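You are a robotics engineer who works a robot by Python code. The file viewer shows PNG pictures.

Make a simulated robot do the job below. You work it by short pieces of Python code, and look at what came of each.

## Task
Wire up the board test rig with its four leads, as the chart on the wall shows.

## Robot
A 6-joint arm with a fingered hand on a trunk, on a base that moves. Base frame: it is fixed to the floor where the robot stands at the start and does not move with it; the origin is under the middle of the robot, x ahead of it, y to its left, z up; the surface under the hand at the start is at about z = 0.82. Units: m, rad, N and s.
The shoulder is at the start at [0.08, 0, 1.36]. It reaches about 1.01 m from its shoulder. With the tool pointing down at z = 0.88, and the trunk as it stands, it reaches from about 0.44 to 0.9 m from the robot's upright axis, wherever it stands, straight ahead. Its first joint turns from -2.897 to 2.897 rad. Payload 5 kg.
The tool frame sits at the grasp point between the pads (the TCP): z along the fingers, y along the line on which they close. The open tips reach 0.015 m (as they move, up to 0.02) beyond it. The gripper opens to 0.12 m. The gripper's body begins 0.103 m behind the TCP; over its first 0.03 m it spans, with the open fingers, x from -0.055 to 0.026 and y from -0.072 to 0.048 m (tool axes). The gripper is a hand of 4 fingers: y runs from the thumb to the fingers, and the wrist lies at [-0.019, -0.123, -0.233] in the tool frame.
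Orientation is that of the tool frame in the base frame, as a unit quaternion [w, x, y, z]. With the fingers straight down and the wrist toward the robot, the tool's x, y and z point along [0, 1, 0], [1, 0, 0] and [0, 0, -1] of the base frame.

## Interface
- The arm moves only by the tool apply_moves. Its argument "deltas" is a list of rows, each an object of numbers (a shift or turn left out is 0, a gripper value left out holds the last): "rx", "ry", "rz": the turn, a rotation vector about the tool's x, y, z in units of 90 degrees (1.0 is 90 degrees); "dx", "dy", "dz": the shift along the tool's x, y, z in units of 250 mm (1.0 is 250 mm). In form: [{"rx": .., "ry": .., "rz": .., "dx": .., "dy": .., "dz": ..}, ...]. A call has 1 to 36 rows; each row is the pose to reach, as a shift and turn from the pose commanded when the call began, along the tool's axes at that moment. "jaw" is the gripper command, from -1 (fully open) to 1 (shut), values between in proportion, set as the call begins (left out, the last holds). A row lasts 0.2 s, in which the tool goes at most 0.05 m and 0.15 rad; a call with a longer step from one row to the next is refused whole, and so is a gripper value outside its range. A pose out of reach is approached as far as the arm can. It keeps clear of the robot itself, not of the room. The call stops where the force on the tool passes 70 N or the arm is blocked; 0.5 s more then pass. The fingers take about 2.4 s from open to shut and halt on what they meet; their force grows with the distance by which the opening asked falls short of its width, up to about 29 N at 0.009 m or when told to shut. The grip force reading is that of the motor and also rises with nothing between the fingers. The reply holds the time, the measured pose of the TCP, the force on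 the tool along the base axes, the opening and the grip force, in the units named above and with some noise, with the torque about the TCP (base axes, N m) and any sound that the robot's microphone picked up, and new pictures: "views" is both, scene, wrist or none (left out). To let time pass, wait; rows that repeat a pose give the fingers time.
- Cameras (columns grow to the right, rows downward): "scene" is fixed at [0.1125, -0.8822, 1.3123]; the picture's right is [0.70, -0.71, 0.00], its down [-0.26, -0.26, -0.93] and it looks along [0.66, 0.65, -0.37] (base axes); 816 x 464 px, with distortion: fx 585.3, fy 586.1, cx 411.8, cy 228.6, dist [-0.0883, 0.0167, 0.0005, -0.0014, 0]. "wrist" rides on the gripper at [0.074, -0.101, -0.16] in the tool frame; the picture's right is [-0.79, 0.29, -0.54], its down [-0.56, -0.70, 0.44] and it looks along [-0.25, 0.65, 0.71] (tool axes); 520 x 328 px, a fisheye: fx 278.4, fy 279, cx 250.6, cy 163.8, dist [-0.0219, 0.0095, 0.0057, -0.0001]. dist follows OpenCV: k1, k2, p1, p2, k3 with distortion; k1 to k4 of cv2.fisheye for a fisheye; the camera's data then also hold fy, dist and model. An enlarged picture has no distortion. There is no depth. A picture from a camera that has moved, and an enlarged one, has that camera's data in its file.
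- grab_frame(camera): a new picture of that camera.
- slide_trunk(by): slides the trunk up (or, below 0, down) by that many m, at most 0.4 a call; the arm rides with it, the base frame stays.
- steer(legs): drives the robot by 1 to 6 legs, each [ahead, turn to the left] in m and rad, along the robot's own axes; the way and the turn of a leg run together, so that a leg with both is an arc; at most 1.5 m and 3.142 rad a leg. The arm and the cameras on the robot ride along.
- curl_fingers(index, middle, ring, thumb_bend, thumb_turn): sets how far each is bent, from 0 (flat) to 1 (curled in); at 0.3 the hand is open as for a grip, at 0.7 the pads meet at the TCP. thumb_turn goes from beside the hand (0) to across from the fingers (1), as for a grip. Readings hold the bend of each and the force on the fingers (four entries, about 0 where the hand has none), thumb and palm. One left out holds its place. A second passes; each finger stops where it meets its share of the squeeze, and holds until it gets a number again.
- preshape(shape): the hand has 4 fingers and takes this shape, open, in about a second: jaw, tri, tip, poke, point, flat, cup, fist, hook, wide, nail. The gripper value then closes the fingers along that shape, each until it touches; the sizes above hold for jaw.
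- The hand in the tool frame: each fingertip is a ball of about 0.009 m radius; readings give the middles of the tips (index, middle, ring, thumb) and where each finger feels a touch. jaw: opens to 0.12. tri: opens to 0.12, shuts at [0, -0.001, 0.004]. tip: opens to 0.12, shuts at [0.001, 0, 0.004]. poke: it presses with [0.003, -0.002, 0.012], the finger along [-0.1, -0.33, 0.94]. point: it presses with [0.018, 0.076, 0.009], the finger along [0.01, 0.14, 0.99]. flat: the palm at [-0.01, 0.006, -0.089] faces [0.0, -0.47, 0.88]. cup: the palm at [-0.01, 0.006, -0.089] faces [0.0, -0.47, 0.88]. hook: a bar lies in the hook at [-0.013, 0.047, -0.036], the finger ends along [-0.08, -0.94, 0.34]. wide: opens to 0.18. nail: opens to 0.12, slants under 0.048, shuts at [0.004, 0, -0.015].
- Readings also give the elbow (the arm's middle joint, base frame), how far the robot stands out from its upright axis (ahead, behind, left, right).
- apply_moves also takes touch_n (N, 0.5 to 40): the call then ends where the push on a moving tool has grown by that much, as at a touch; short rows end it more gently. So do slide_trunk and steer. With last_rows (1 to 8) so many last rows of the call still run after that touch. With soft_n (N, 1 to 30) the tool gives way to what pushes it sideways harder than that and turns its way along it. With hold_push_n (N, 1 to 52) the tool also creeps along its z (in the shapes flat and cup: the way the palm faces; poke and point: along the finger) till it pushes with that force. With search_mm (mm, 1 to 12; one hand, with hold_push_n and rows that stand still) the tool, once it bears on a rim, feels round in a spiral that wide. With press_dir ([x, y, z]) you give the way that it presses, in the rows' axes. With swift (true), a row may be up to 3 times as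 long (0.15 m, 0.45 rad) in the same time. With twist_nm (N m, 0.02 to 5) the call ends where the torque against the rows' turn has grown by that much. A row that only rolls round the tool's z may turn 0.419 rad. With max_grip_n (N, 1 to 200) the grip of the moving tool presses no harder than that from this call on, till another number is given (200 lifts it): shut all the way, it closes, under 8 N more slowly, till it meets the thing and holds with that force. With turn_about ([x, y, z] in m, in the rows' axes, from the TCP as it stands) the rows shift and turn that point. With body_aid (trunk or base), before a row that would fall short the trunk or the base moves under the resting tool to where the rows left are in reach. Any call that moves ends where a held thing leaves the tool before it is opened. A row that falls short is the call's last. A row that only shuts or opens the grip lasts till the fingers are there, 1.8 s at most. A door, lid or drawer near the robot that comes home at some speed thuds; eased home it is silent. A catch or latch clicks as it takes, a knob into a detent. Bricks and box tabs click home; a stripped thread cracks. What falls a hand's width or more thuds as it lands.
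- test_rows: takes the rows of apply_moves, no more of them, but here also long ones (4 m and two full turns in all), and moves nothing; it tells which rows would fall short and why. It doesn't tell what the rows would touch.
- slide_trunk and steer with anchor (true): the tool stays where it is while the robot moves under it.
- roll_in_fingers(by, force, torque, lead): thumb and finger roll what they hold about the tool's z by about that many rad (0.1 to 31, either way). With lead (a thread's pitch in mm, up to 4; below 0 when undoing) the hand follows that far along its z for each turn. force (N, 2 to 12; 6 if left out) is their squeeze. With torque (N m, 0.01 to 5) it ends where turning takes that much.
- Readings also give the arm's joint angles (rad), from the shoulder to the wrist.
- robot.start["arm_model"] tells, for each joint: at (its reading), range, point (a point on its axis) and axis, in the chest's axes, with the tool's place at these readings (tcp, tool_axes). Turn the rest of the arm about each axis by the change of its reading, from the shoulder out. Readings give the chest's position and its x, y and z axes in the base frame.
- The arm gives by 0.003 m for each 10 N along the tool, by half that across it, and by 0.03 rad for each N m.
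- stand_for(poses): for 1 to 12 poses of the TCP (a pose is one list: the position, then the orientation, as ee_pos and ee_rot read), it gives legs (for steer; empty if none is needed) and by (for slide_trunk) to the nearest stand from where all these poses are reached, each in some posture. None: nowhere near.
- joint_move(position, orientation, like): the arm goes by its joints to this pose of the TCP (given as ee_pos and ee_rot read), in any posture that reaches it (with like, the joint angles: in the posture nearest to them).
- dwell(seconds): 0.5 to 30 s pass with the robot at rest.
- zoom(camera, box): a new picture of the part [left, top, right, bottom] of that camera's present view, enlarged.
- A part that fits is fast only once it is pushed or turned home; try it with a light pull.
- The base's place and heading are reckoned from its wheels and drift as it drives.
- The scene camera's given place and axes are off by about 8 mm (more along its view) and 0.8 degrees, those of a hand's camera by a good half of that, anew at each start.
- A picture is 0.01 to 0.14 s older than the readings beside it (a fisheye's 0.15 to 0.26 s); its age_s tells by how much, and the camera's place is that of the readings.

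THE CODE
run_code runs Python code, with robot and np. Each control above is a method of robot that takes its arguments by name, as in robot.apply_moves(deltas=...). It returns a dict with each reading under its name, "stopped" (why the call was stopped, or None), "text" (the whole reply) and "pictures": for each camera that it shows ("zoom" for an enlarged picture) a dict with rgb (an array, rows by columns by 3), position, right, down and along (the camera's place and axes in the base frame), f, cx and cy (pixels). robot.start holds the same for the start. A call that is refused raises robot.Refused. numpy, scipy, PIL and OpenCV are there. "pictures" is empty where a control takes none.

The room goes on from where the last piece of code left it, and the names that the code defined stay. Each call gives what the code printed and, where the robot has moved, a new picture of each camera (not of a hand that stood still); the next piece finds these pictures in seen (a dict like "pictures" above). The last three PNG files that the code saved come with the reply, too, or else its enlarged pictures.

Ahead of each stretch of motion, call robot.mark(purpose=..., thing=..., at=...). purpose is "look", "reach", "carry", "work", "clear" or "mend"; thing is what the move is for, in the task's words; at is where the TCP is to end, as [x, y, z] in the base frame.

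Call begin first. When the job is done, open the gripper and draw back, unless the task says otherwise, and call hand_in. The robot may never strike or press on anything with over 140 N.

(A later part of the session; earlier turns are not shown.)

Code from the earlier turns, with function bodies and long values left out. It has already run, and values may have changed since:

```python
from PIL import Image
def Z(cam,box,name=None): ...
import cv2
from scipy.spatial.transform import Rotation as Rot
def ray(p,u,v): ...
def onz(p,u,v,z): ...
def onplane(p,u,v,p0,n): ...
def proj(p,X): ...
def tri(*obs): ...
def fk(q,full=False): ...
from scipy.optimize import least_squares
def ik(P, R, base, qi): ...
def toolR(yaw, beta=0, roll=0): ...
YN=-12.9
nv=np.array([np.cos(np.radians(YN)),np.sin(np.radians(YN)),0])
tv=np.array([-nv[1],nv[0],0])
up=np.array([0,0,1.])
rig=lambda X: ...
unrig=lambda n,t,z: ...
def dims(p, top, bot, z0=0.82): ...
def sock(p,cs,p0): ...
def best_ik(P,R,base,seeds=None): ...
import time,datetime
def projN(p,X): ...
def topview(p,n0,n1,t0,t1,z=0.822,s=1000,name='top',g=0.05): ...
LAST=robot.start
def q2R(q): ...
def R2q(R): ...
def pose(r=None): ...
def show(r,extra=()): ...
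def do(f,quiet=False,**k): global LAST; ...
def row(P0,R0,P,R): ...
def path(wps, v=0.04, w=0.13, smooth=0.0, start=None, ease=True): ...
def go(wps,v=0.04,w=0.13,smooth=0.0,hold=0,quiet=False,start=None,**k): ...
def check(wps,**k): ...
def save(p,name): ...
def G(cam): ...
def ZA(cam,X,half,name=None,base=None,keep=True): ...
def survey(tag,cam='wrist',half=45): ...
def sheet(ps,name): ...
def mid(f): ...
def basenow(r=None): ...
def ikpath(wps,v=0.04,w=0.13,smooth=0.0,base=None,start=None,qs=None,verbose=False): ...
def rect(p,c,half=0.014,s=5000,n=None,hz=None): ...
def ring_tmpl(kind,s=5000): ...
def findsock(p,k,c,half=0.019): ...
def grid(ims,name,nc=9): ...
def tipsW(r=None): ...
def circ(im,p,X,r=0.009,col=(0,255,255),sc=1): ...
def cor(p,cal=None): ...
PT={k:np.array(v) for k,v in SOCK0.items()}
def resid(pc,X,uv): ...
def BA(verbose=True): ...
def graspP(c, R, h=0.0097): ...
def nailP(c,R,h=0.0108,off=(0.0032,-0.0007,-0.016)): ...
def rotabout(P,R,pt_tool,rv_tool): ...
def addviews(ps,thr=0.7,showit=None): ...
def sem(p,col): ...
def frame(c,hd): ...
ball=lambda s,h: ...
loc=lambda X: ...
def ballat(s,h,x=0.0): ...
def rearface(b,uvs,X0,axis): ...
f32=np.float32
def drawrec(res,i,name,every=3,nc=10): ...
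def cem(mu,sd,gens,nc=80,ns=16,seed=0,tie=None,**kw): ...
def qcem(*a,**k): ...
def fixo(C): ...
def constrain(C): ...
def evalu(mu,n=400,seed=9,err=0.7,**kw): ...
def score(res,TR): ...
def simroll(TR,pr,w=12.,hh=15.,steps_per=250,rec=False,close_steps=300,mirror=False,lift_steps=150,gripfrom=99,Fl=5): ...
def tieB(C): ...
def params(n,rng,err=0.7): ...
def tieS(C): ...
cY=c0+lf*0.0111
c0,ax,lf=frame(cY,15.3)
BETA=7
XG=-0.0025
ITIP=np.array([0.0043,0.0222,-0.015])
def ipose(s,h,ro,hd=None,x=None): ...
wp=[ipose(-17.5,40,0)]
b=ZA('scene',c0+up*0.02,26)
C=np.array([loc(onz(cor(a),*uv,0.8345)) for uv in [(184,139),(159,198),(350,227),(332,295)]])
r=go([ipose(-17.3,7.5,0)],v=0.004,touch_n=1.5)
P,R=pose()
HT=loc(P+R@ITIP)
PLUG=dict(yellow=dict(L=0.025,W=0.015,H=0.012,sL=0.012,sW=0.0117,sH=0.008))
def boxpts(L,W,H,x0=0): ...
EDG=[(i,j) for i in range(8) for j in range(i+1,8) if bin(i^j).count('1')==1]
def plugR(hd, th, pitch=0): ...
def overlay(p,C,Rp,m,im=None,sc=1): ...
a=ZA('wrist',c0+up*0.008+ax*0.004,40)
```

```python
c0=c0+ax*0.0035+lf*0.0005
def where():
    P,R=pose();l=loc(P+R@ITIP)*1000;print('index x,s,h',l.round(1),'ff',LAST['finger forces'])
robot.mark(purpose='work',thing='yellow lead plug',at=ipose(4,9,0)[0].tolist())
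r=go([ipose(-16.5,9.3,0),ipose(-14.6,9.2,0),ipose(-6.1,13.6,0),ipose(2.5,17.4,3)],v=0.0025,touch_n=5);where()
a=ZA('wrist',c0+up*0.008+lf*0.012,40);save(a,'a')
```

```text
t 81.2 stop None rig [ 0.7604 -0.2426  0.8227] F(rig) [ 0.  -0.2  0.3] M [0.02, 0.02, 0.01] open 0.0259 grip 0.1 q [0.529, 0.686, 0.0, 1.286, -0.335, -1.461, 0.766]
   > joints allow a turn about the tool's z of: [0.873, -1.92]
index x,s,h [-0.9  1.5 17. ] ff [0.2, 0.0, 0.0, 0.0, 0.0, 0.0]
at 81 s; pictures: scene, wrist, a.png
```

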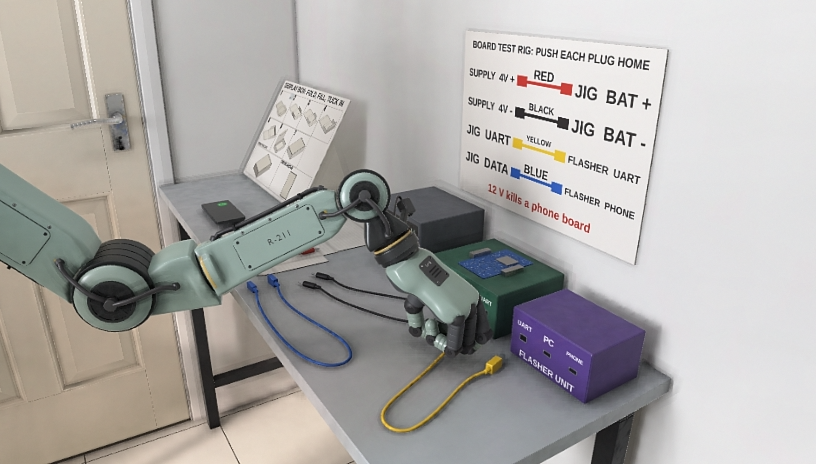

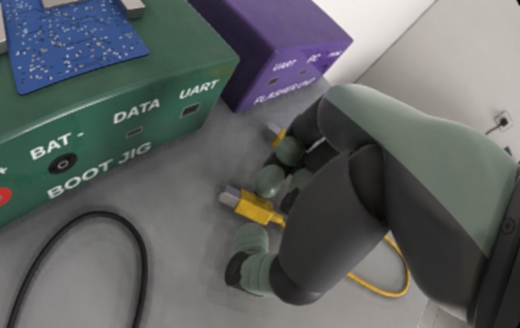

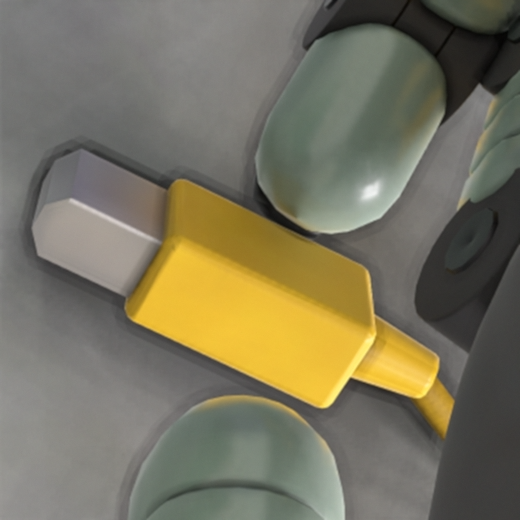

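```python
def fitplug(obs,m,C0,hd0,th0,table=0.819,rr=0.0004,name='a',sc=1.5,pitch0=0,sp=8):
    # obs: list of (picture,[((sx,sy,sz),(u,v)),...]); sy=+1 is the side that was on top; sz=+1 the face that was on the right
    def f(x):
        Rp=plugR(x[3],x[4],x[5]);out=[]
        for p,L in obs:
            pc=cor(p)
            for sgn,uv in L:
                X=x[:3]+Rp@(np.array(sgn)*(np.array([m['L'],m['W'],m['H']])/2-rr)) if np.abs(sgn).max()>=1 else x[:3]+Rp@np.array(sgn)
                out+=list(resid(pc,X,uv)/0.0003)
        if table: out.append(((x[:3]+boxpts(m['L'],m['W']-0.0006,m['H']-0.0006)@Rp.T)[:,2].min()-table)/0.001)
        out.append((x[5]-pitch0)/sp)
        return np.array(out)
    s=least_squares(f,np.r_[C0,hd0,th0,pitch0],x_scale=[.001]*3+[1]*3);x=s.x
    Rp=plugR(*x[3:]);print('loc',(loc(x[:3])*1000).round(1),'hd %.1f th %.1f pitch %.1f rms %.2f'%(x[3],x[4],x[5],np.sqrt((s.fun**2).mean())))
    ims=[dict(rgb=overlay(p,x[:3],Rp,m,sc=sc)) for p,_ in obs];sheet(ims,name)
    return x[:3],Rp,x
PLUG['yellow']['sL']=0.013
Cp,Rp,xp=fitplug([(a,[((1,1,-1),(124,315)),((-1,1,-1),(331,411)),((-1,1,1),(377,323)),((1,1,1),(176,238)),((1,-1,1),(174,178)),((-1,-1,1),(369,265))])],PLUG['yellow'],c0+lf*0.012+up*0.009,15,60)
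print((loc(Cp+boxpts(0,0.015,0.012)[:4]@Rp.T)*1000).round(1))
```

```text
loc [ 0.1 20.8 10.2] hd 18.3 th 54.5 pitch -5.4 rms 1.05
[[ 0.8 23.5 19.4]
 [-0.4 30.4  9.7]
 [ 0.7 11.2 10.7]
 [-0.6 18.1  1. ]]
at 81 s; pictures: a.png
```

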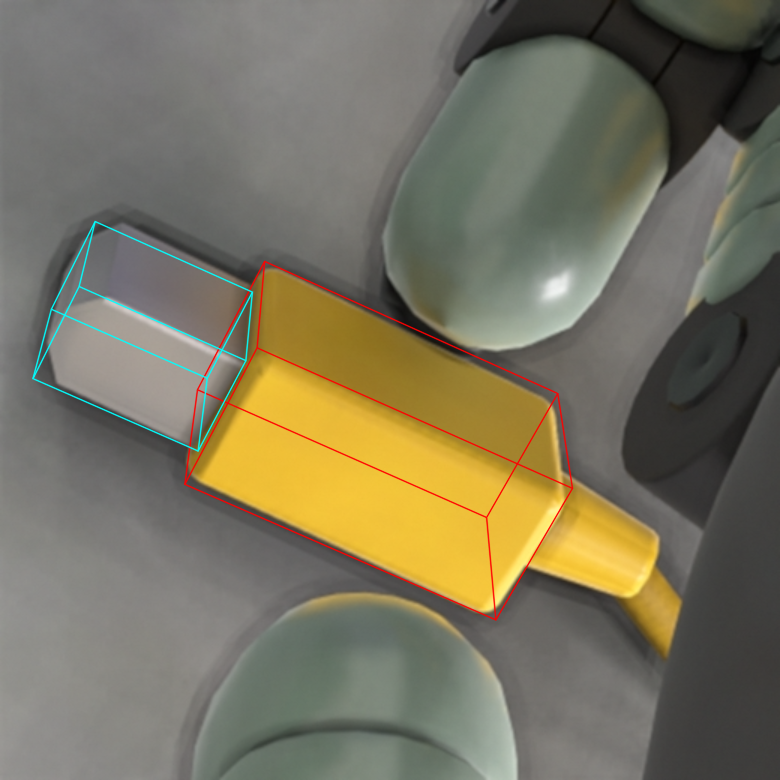

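```python
a2=ZA('wrist',c0+up*0.012+lf*0.009,20);b=ZA('scene',c0+up*0.015+lf*0.015,22);sheet([a2,b],'ab')
def broad(n,rng):
    U=lambda a,b:rng.uniform(a,b,n).astype(f32)
    return dict(mp=U(0.6,1.5),mn=U(0.25,1.2),mt=U(0.3,1.0),tau=U(6,22),kx=U(0.002,0.015),lift=U(0,0.7),si=U(68,86),st=U(77,88),un=U(7.0,10.5),dz=U(0.5,2.4),
        es=(rng.normal(0,0.8,n)).astype(f32),eh=(rng.normal(0,0.8,n)).astype(f32))
PRE=np.array([[-17,10.3,0,25],[-14.6,10.3,0,25],[-6.1,14.8,0,25],[1.5,18.2,3,25]],float)
n=6000;prB=broad(n,np.random.default_rng(1))
res=simroll(np.repeat(PRE[None],n,0),prB,close_steps=0,lift_steps=0,steps_per=330)
sel=(abs(res['th']-55)<7)&(abs(res['x']-19.8)<2.0)
print(sel.sum(),np.histogram(res['th'],bins=range(0,110,10))[0])
for k,v in prB.items(): print(k,v[sel].mean().round(2),v[sel].std().round(2),'prior',v.mean().round(2))
print(res['x'][abs(res['th']-55)<7].mean(),res['x'][abs(res['th']-55)<7].std())
```

```text
103 [ 588 1937 1477  552  373  336  259  153  304   21]
mp 1.04 0.28 prior 1.05
mn 0.9 0.22 prior 0.73
mt 0.82 0.13 prior 0.64
tau 9.58 2.45 prior 14.0
kx 0.01 0.0 prior 0.01
lift 0.35 0.21 prior 0.35
si 79.16 4.43 prior 77.05
st 83.08 3.29 prior 82.54
un 9.33 0.81 prior 8.75
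dz 1.45 0.53 prior 1.45
es 0.51 0.67 prior 0.0
eh 0.07 0.67 prior 0.01
16.793411 1.3899163
at 81 s; pictures: ab.png
```

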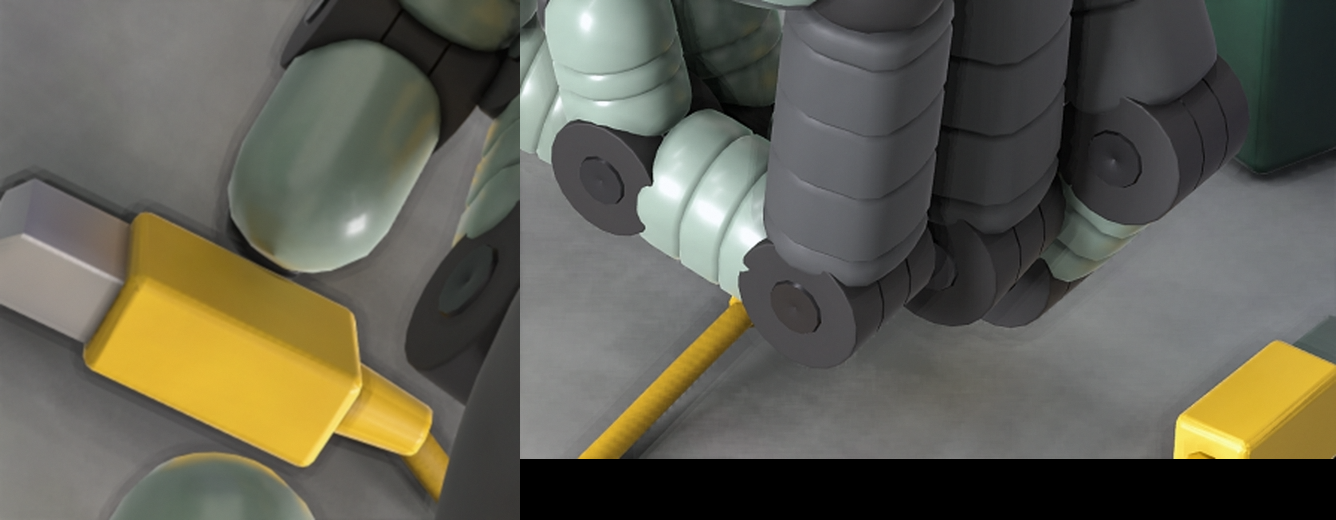

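```python
def post(n,rng):
    U=lambda a,b:rng.uniform(a,b,n).astype(f32)
    return dict(mp=U(0.6,1.5),mn=U(0.4,1.2),mt=U(0.55,1.1),tau=U(6,15),kx=U(0.002,0.015),lift=U(0,0.7),si=U(72,88),st=U(77,88),un=U(8.0,10.8),dz=U(0.5,2.4),
        es=(rng.normal(0.3,0.8,n)).astype(f32),eh=(rng.normal(0,0.8,n)).astype(f32))
n=8000;prB=post(n,np.random.default_rng(2))
res=simroll(np.repeat(PRE[None],n,0),prB,close_steps=0,lift_steps=0,steps_per=250,rec=True)
sel=np.where((abs(res['th']-55)<7)&(abs(res['x']-19.8)<1.6))[0];print(len(sel))
POST={k:v[sel] for k,v in prB.items()}
for k,v in POST.items(): print(k,v.mean().round(2),v.std().round(2))
last=res['rec'][-1]
fake=dict(rec=[tuple(a_[...,i:i+1] for a_ in last) for i in sel[:21]]);drawrec(fake,0,'sim',every=1,nc=7)
```

```text
807
mp 1.05 0.26
mn 0.92 0.21
mt 0.89 0.13
tau 9.92 2.38
kx 0.01 0.0
lift 0.33 0.19
si 81.45 4.4
st 82.46 3.23
un 9.73 0.71
dz 1.45 0.54
es 0.68 0.67
eh -0.03 0.67
at 81 s; pictures: sim.png
```

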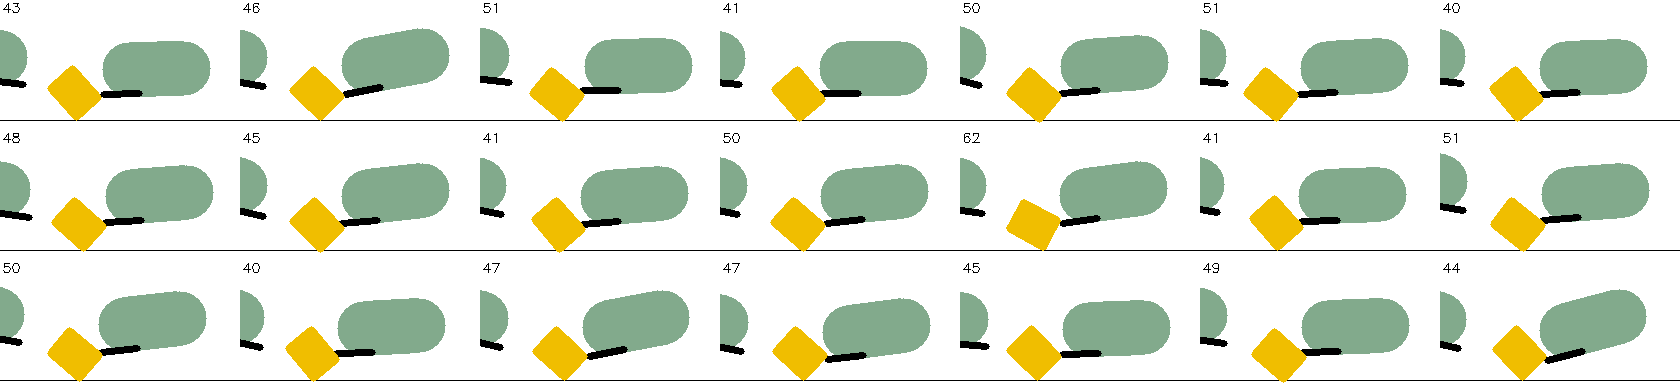

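```python
def params(n,rng,err=0):
    i=rng.integers(0,len(POST['mp']),n);return {k:v[i] for k,v in POST.items()}
def tieC(C):
    C[:,:4]=PRE;C[:,:,3]=25;return C
LO=np.array([-32,9.0,-30,0.]);HI=np.array([35,34,35,45.])
C0=np.vstack([PRE,[[5,21,3,25],[10,20,10,25],[13,12,10,25],[10,9.7,0,25]]])
t0=time.time()
muC,sdC=qcem(C0,np.tile([3,2,7,3.],(8,1)),18,nc=90,ns=20,seed=7,tie=tieC,steps_per=250,close_steps=400,lift_steps=120);print(muC.round(1),time.time()-t0)
res,ok,pr=evalu(muC,n=400,close_steps=400)
res['rec']=res['rec'][14:];drawrec(res,int(np.argmax(ok)),'sim',every=2,nc=7)
drawrec(res,int(np.argmin(ok)),'sim2',every=2,nc=7)
```

```text
17 mean 0.81 elite 0.93 ok(elite) 0.72 ok(mu) 0.65
[[-17.   10.3   0.   25. ]
 [-14.6  10.3   0.   25. ]
 [ -6.1  14.8   0.   25. ]
 [  1.5  18.2   3.   25. ]
 [  4.9  19.7   3.3  25. ]
 [  8.9  16.2   4.3  25. ]
 [ 14.8  13.9   9.6  25. ]
 [ 10.3  10.4   1.6  25. ]] 94.47387027740479
ok 0.625 held 1.0 [127  12   3   2   3   1   2   3 247   0]
{'mp': -0.04, 'mn': 0.35, 'mt': 0.03, 'tau': -0.13, 'kx': 0.07, 'lift': -0.21, 'si': -0.39, 'st': -0.13, 'un': -0.16, 'dz': 0.01, 'es': -0.14, 'eh': -0.48}
at 81 s; pictures: sim.png, sim2.png
```

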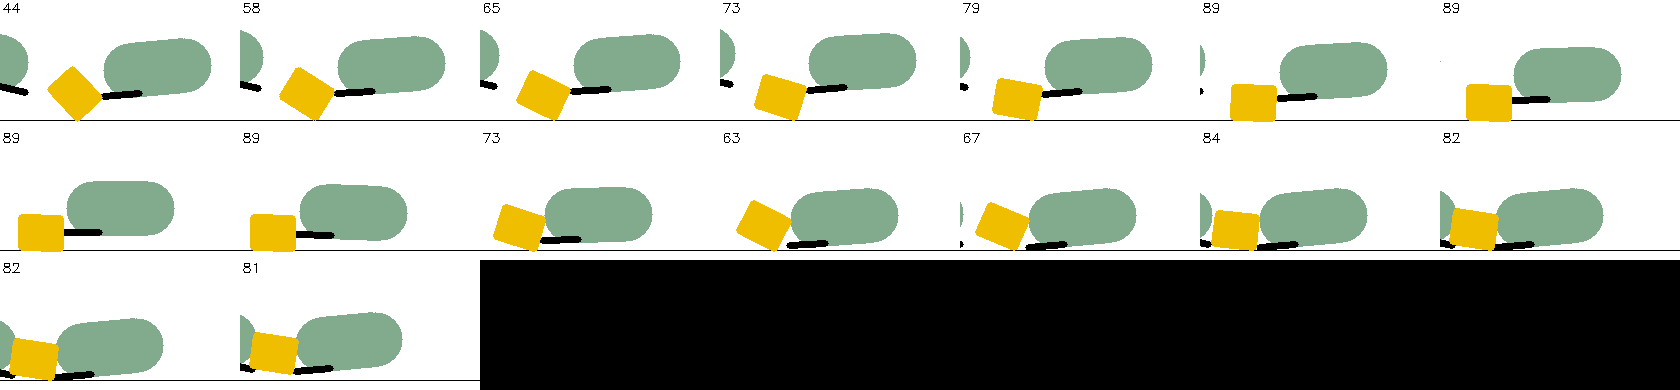

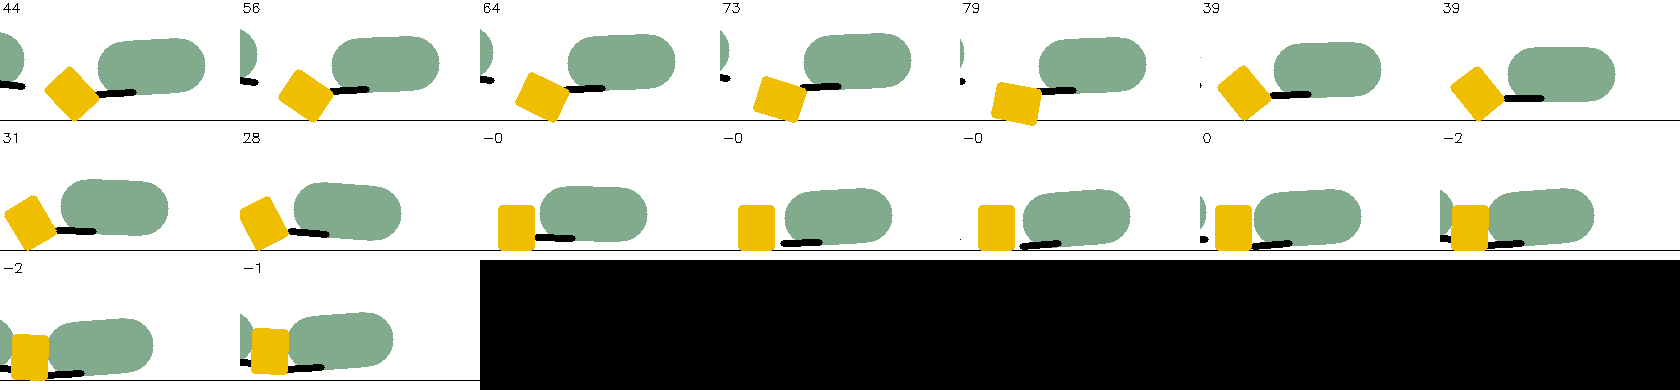

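```python
r=go([ipose(5.5,18.9,3.2)],v=0.0012,touch_n=5);where()
a=ZA('wrist',c0+up*0.008+lf*0.02,36);save(a,'a')
```

```text
t 83.0 stop None rig [ 0.7584 -0.2392  0.8249] F(rig) [0.7 0.4 0. ] M [0.06, -0.01, -0.06] open 0.0259 grip 0.1 q [0.531, 0.682, 0.0, 1.3, -0.325, -1.48, 0.763]
   > joints allow a turn about the tool's z of: [1.047, -1.92]
index x,s,h [-1.1  5.2 18.9] ff [0.0, 0.0, 0.1, 0.1, 0.1, 0.0]
at 83 s; pictures: scene, wrist, a.png
```

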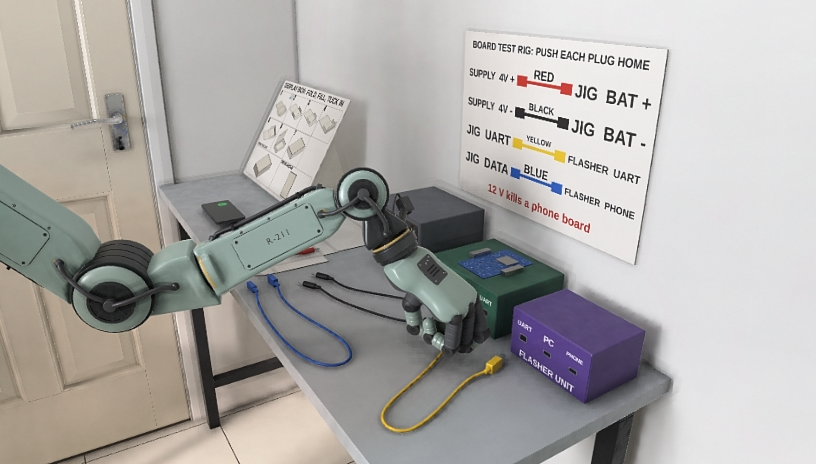

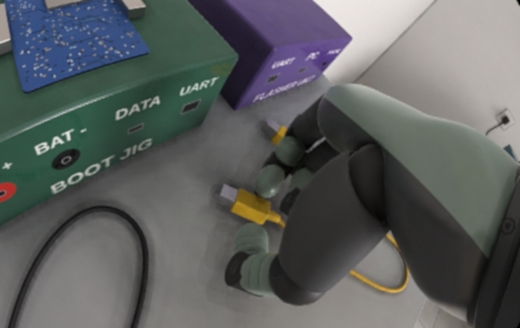

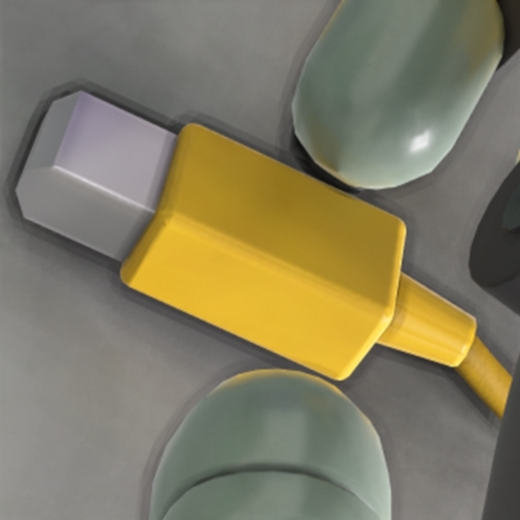

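```python
Cp,Rp,xp=fitplug([(a,[((1,1,-1),(119,277)),((-1,1,-1),(343,383)),((-1,1,1),(396,308)),((1,1,1),(165,214)),((1,-1,1),(185,121)),((-1,-1,1),(408,220))])],PLUG['yellow'],c0+lf*0.022+up*0.009,15,70)
print((loc(Cp+boxpts(0,0.015,0.012)[:4]@Rp.T)*1000).round(1))
PRE=np.array([[-17,10.3,0,25],[-14.6,10.3,0,25],[-6.1,14.8,0,25],[1.5,18.2,3,25],[5.2,20.1,3.2,25]],float)
n=8000;prB=post(n,np.random.default_rng(3))
res=simroll(np.repeat(PRE[None],n,0),prB,close_steps=0,lift_steps=0,steps_per=250,rec=True)
th3=np.degrees(res['rec'][15][6])
sel=np.where((abs(res['th']-xp[4])<6)&(abs(th3-55)<8)&(abs(res['x']-(loc(Cp)[1]*1000-1))<1.8))[0];print(len(sel))
POST={k:v[sel] for k,v in prB.items()}
for k,v in POST.items(): print(k,v.mean().round(2),v.std().round(2))
last=res['rec'][-1]
fake=dict(rec=[tuple(a_[...,i:i+1] for a_ in last) for i in sel[:14]]);drawrec(fake,0,'sim',every=1,nc=7)
```

```text
loc [-0.5 23.3  9.9] hd 17.0 th 69.0 pitch -7.3 rms 1.37
[[ 0.4 28.1 18.1]
 [-1.1 32.4  7. ]
 [ 0.2 14.1 12.8]
 [-1.4 18.4  1.7]]
441
mp 1.04 0.26
mn 0.86 0.21
mt 0.87 0.14
tau 9.98 2.37
kx 0.01 0.0
lift 0.37 0.19
si 80.22 4.64
st 82.92 3.17
un 9.5 0.75
dz 1.47 0.54
es 0.48 0.72
eh -0.13 0.63
at 83 s; pictures: a.png, sim.png
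```

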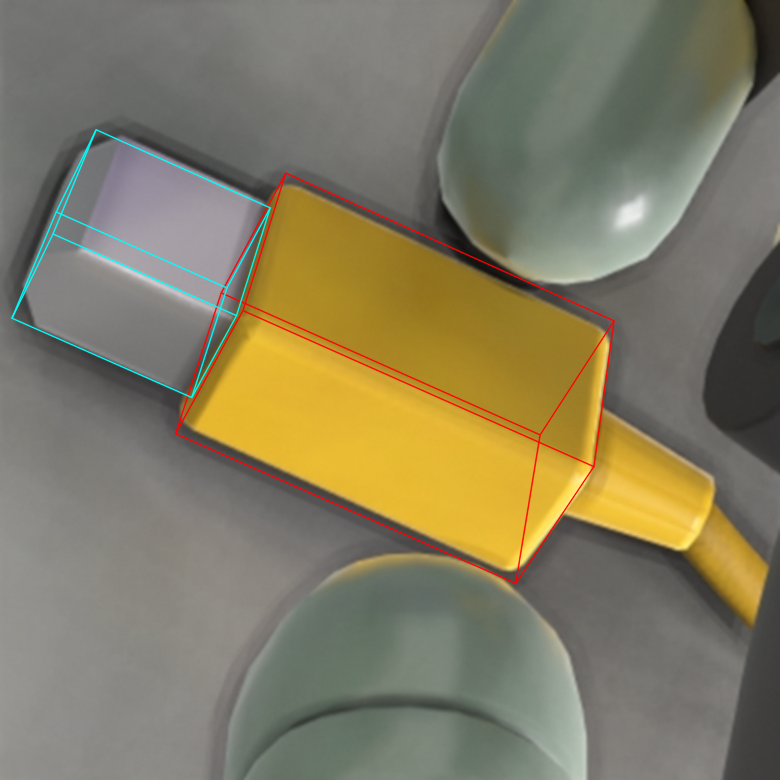

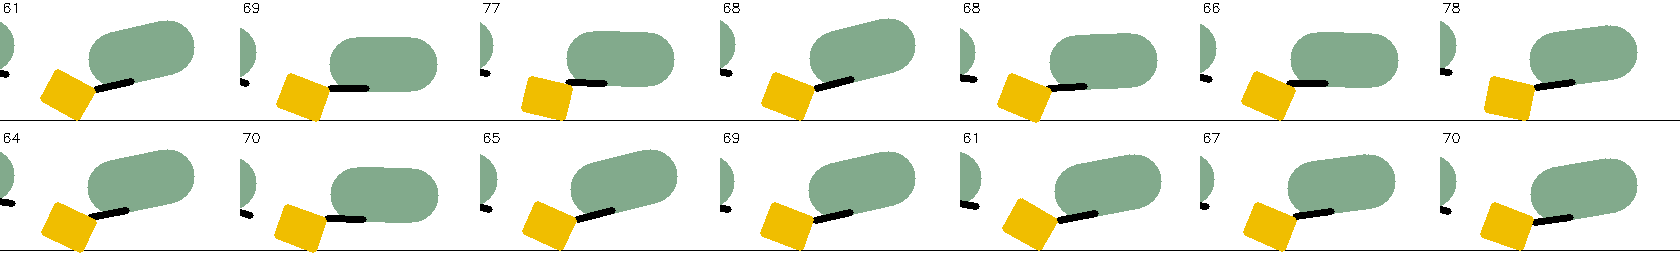

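```python
def tieC(C):
    C[:,:5]=PRE;C[:,:,3]=25;return C
C0=np.vstack([PRE,[[9,18,4,25],[13,13.9,8,25],[10.3,10.4,1,25]]])
t0=time.time()
muC,sdC=qcem(C0,np.tile([3,2,6,3.],(8,1)),14,nc=80,ns=22,seed=7,tie=tieC,steps_per=250,close_steps=400,lift_steps=120);print(muC[5:].round(1),time.time()-t0)
res,ok,pr=evalu(muC,n=400,close_steps=400)
res['rec']=res['rec'][19:];drawrec(res,int(np.argmax(ok)),'sim',every=2,nc=7)
```

```text
13 mean 0.81 elite 0.93 ok(elite) 0.71 ok(mu) 0.68
[[ 8.2 17.6  5.2 25. ]
 [14.2 13.3  5.2 25. ]
 [ 9.6 11.   2.7 25. ]] 62.35995554924011
ok 0.6575 held 0.995 [112  13  10   0   0   0   0   2 261   0]
{'mp': -0.14, 'mn': 0.24, 'mt': 0.01, 'tau': -0.11, 'kx': -0.02, 'lift': -0.04, 'si': -0.5, 'st': 0.06, 'un': -0.18, 'dz': 0.08, 'es': -0.2, 'eh': -0.45}
at 83 s; pictures: sim.png
```

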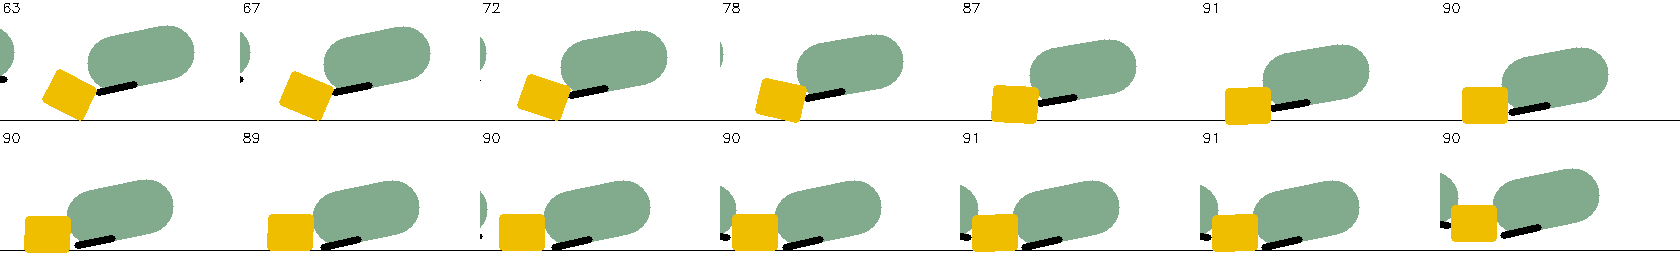

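```python
def tieD(C):
    C[:,:5]=PRE;C[:,:,3]=25;C[:,6]=C[:,5];return C
D0_=np.vstack([PRE,[[7,19.5,2,25],[7,19.5,2,25],[7,16,-3,25],[7,10,0,25]]])
t0=time.time()
muD,sdD=qcem(D0_,np.tile([3,2,6,3.],(9,1)),14,nc=80,ns=22,seed=8,tie=tieD,steps_per=250,close_steps=150,lift_steps=120,gripfrom=5);print(muD[5:].round(1),time.time()-t0)
res,ok,pr=evalu(muD,n=400,close_steps=150,gripfrom=5)
res['rec']=res['rec'][19:];drawrec(res,int(np.argmax(ok)),'sim',every=2,nc=7);drawrec(res,int(np.argmin(ok)),'sim2',every=2,nc=7)
```

```text
13 mean 0.70 elite 0.81 ok(elite) 0.65 ok(mu) 0.59
[[  9.9  17.   -0.7  25. ]
 [  9.9  17.   -0.7  25. ]
 [  8.8  19.4  -9.   25. ]
 [  9.4  12.3 -22.2  25. ]] 67.88436508178711
ok 0.715 held 0.9925 [ 78  11   4   1  10   0   4  64 225   0]
{'mp': -0.05, 'mn': 0.15, 'mt': 0.01, 'tau': -0.25, 'kx': -0.03, 'lift': -0.11, 'si': -0.37, 'st': 0.11, 'un': -0.14, 'dz': -0.01, 'es': -0.12, 'eh': -0.45}
at 83 s; pictures: sim.png, sim2.png
```

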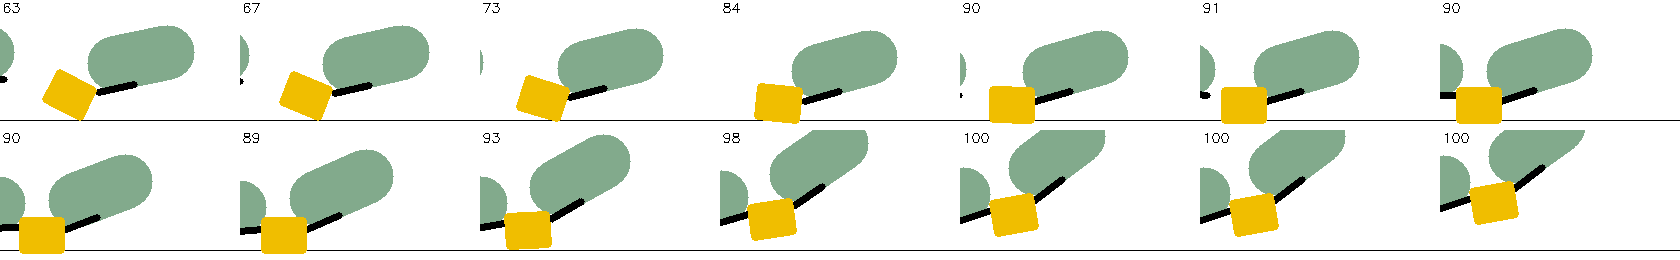

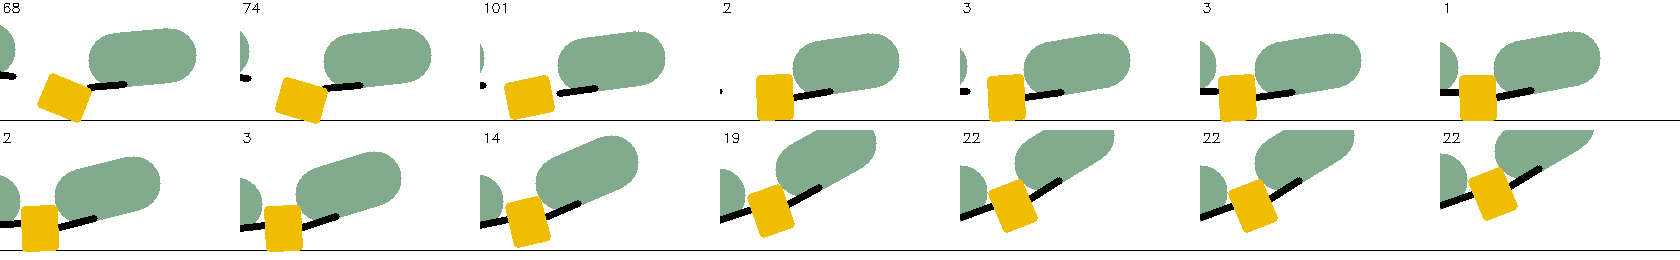

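```python
r=go([ipose(9.5,16.5,3.0)],v=0.0012,touch_n=5);where()
a=ZA('wrist',c0+up*0.008+lf*0.024,36);save(a,'a')
```

```text
t 84.5 stop None rig [ 0.7531 -0.2363  0.8237] F(rig) [0.5 0.5 0.4] M [0.03, 0.02, 0.03] open 0.0259 grip 0.2 q [0.525, 0.663, 0.0, 1.326, -0.328, -1.478, 0.768]
   > joints allow a turn about the tool's z of: [1.047, -1.92]
index x,s,h [-4.5 10.4 17.9] ff [0.1, 0.0, 0.1, 0.0, 0.0, 0.0]
at 84 s; pictures: scene, wrist, a.png
```

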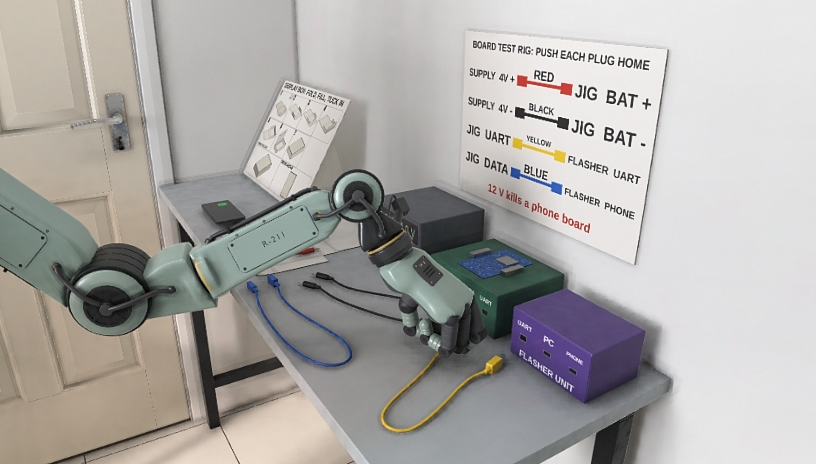

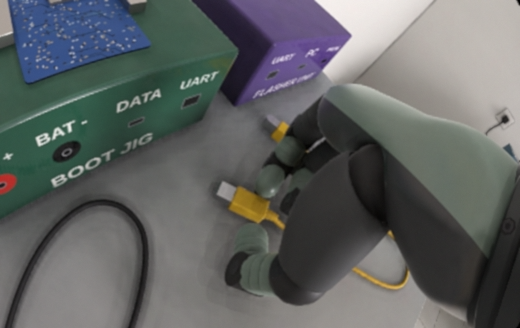

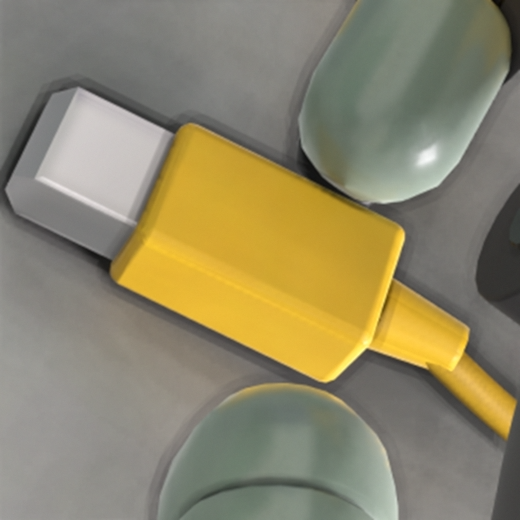

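```python
Cp,Rp,xp=fitplug([(a,[((1,1,-1),(109,275)),((-1,1,-1),(327,384)),((-1,1,1),(370,348)),((1,1,1),(144,236)),((1,-1,1),(185,122)),((-1,-1,1),(407,229))])],PLUG['yellow'],c0+lf*0.026+up*0.007,15,85,name='fit')
print((loc(Cp+boxpts(0,0.015,0.012)[:4]@Rp.T)*1000).round(1))
r=go([ipose(14.5,12.5,3.5)],v=0.0012,touch_n=5);where()
a=ZA('wrist',c0+up*0.008+lf*0.03,36);save(a,'a')
```

```text
loc [-0.1 26.5  8. ] hd 15.0 th 91.5 pitch -6.6 rms 1.29
[[ 0.6 34.2 13.8]
 [-0.8 33.9  1.8]
 [ 0.5 19.2 14.1]
 [-0.8 18.9  2.2]]
t 86.5 stop None rig [ 0.7525 -0.2315  0.8182] F(rig) [ 0.  -0.1  0. ] M [-0.02, 0.01, 0.0] open 0.0259 grip 0.1 q [0.518, 0.661, 0.0, 1.319, -0.33, -1.48, 0.773]
   > joints allow a turn about the tool's z of: [1.047, -1.92]
index x,s,h [-2.7 14.8 12.2] ff [0.0, 0.2, 0.0, 0.0, 0.0, 0.2]
at 87 s; pictures: scene, wrist, fit.png, a.png
```

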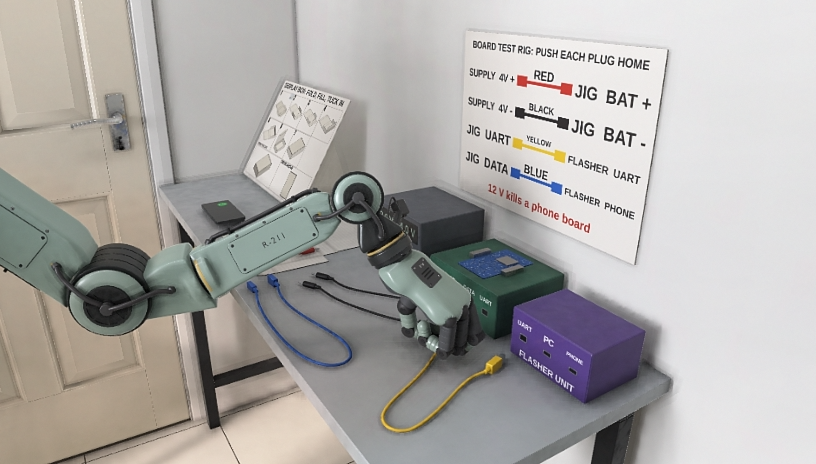

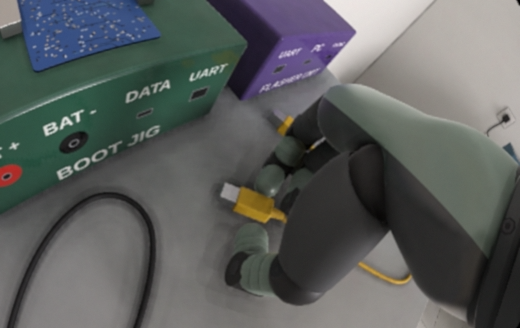

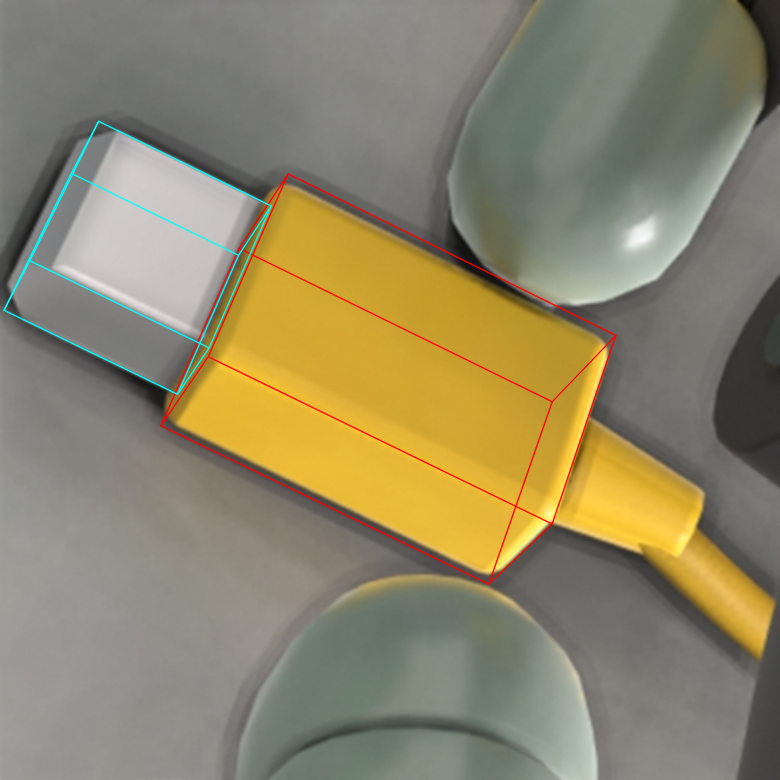

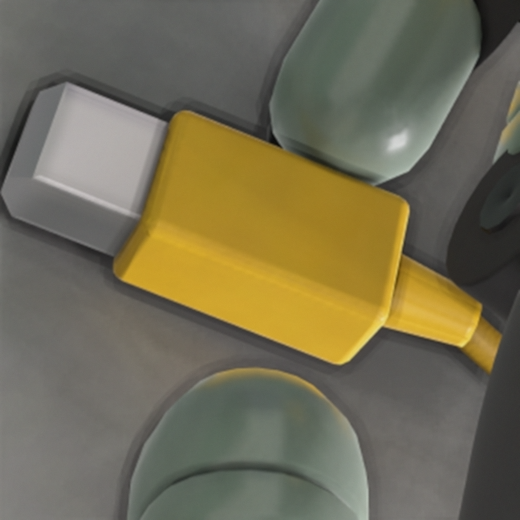

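```python
r=go([ipose(15.3,8.0,0.8,hd=20,x=-0.0035)],v=0.0015,w=0.03,touch_n=1.5);where()
a=ZA('wrist',c0+up*0.008+lf*0.03,36)
robot.mark(purpose='reach',thing='yellow lead plug',at=pose()[0].tolist())
r=do(robot.apply_moves,deltas=[{}],jaw=1.0,max_grip_n=6);print(r['fingertips'],r['finger forces'])
a2=ZA('wrist',c0+up*0.008+lf*0.035,36);sheet([a,a2],'a')
```

```text
t 88.6 stop stopped in row 6: the force on the tool changed by as much as was asked; the commanded pose now lies on the row's line, as far along as the tool got rig [ 0.7506 -0.2333  0.8132] F(rig) [ 0.1 -0.3  0.9] M [0.01, 0.0, -0.01] open 0.0251 grip 0.0 q [0.527, 0.616, 0.0, 1.368, -0.312, -1.417, 0.695]
   > touch: [[0.003, 0.0212, -0.0069], -, -, -]
   > joints allow a turn about the tool's z of: [1.047, -1.92]
   > stopped in row 6: the force on the tool changed by as much as was asked; the commanded pose now lies on the row's line, as far along as the tool got
index x,s,h [-3.4 15.1  8.4] ff [0.9, 0.1, 0.1, 0.1, 0.0, 0.1]
t 90.1 stop None rig [ 0.7507 -0.2334  0.8132] F(rig) [-0.1 -0.   0.8] M [-0.01, 0.0, -0.02] open 0.0106 grip 6.1 q [0.525, 0.616, 0.0, 1.367, -0.318, -1.419, 0.703]
   > mean force: [-0.06, -0.3, 0.77]
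   > touch: [[0.0046, 0.0055, -0.0136], -, -, [0.004, -0.0094, -0.0172]]
   > joints allow a turn about the tool's z of: [1.047, -1.92]
[[0.0047, 0.0129, -0.0153], [-0.0114, -0.005, -0.0619], [-0.0333, -0.0076, -0.0712], [0.0036, -0.0169, -0.0171]] [4.2, 0.0, 0.1, 0.0, 3.8, 0.0]
at 90 s; pictures: scene, wrist, a.png
```

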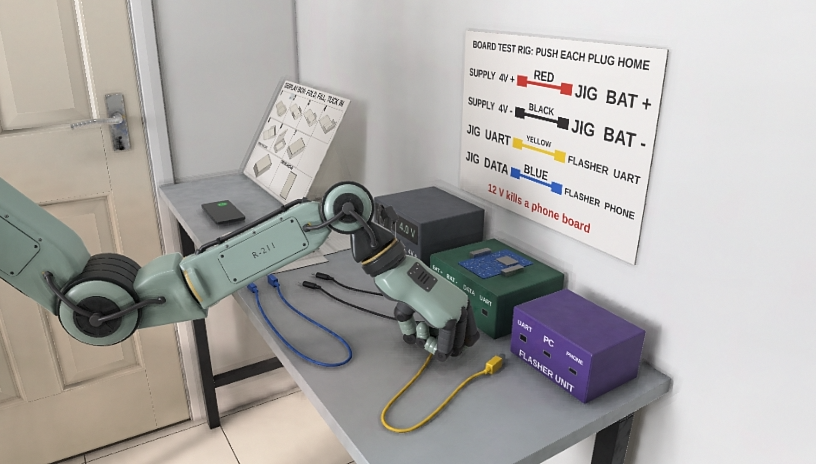

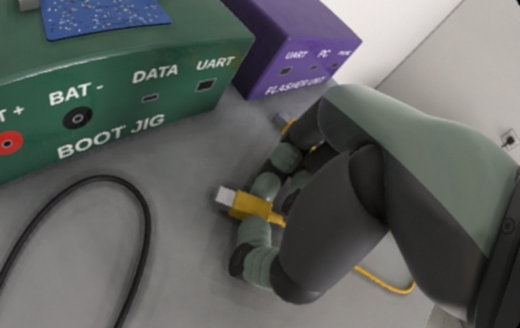

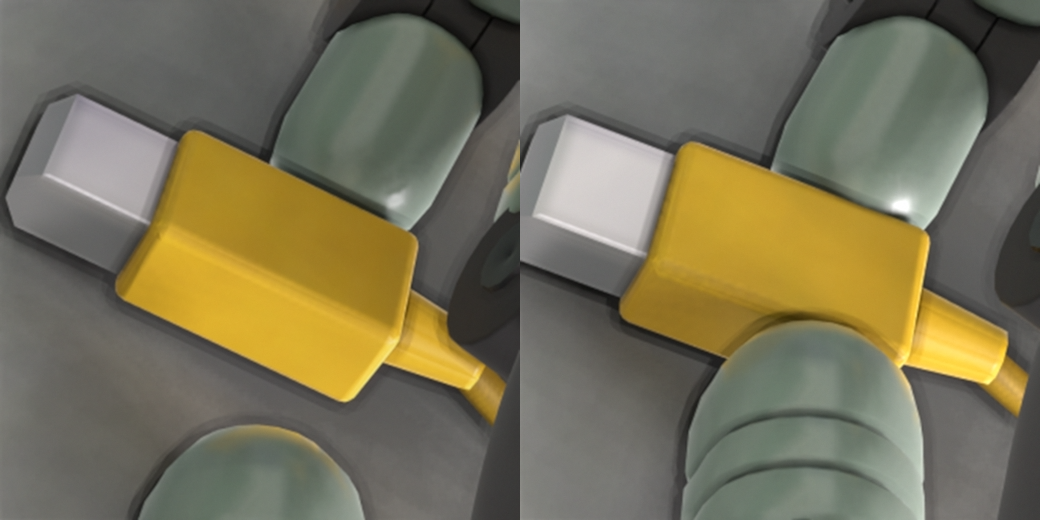

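```python
Cp,Rp,xp=fitplug([(a2,[((1,1,-1),(99,315)),((-1,1,1),(388,365)),((1,1,1),(132,258)),((1,-1,1),(163,139)),((-1,-1,1),(411,234))])],PLUG['yellow'],c0+lf*0.035+up*0.007,22,90,name='fit')
P,R=pose();HC,HR=R.T@(Cp-P),R.T@Rp;print(HC,Rot.from_matrix(HR).as_euler('xyz',degrees=True))
def sockpose(k,gap,m,HC,HR,dt=0,dz=0,flat=90,yaw=0,pitch=0):
    # tool pose that puts the plug's tip gap before socket k
    Rp=plugR(YN+yaw,flat,pitch);C=PT[k]-nv*gap+tv*dt+up*dz-Rp[:,0]*(m['L']/2+m['sL']);R=Rp@HR.T
    return C-R@HC,R
tgt=sockpose('juart',0.014,PLUG['yellow'],HC,HR);print(rig(tgt[0]),tgt[1])
wp=[(P+up*0.02,R),tgt]
e,_=ikpath(wp+[sockpose('juart',-0.014,PLUG['yellow'],HC,HR)],v=0.015,w=0.1)
if e<1e-3:
    robot.mark(purpose='carry',thing='yellow lead plug',at=sockpose('juart',-0.013,PLUG['yellow'],HC,HR)[0].tolist())
    r=go(wp,v=0.01,w=0.1,smooth=1,max_grip_n=14);print(r['fingertips'],r['finger forces'])
    P,R=pose();a=ZA('wrist',P+R@(HC+HR[:,0]*0.012),48);b=ZA('scene',P+R@(HC+HR[:,0]*0.02),24);sheet([a,b],'ab')
```

```text
loc [-0.4 40.6  9.1] hd 22.5 th 86.2 pitch -8.8 rms 1.53
[ 0.0094 -0.0031 -0.0148] [-176.4118  -16.0599   -3.0737]
[ 0.794  -0.237   0.8405] [[ 0.9273 -0.2729  0.2562]
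 [-0.2495 -0.9609 -0.1204]
 [ 0.2791  0.0477 -0.9591]]
rows 12 maxerr 0.0000 qmin [ 0.4   0.62  0.    0.9  -0.66 -1.49  0.69] qmax [ 0.53  0.87  0.    1.39 -0.32 -1.43  1.52] maxstep 0.11
t 92.5 stop None rig [ 0.797  -0.2369  0.8415] F(rig) [-0.5 -1.   0.3] M [-0.01, -0.03, 0.01] open 0.0089 grip 14.0 q [0.407, 0.787, 0.0, 1.079, -0.648, -1.497, 1.452]
   > touch: [[0.0055, 0.0055, -0.0145], -, -, [0.0029, -0.0088, -0.0166]]
   > joints allow a turn about the tool's z of: [0.524, -2.793]
[[0.0045, 0.0119, -0.0149], [-0.0109, -0.0022, -0.0689], [-0.0326, -0.0046, -0.0788], [0.0022, -0.0164, -0.0167]] [11.8, 0.0, 0.0, 0.0, 11.8, 0.0]
at 93 s; pictures: scene, wrist, fit.png, ab.png
```

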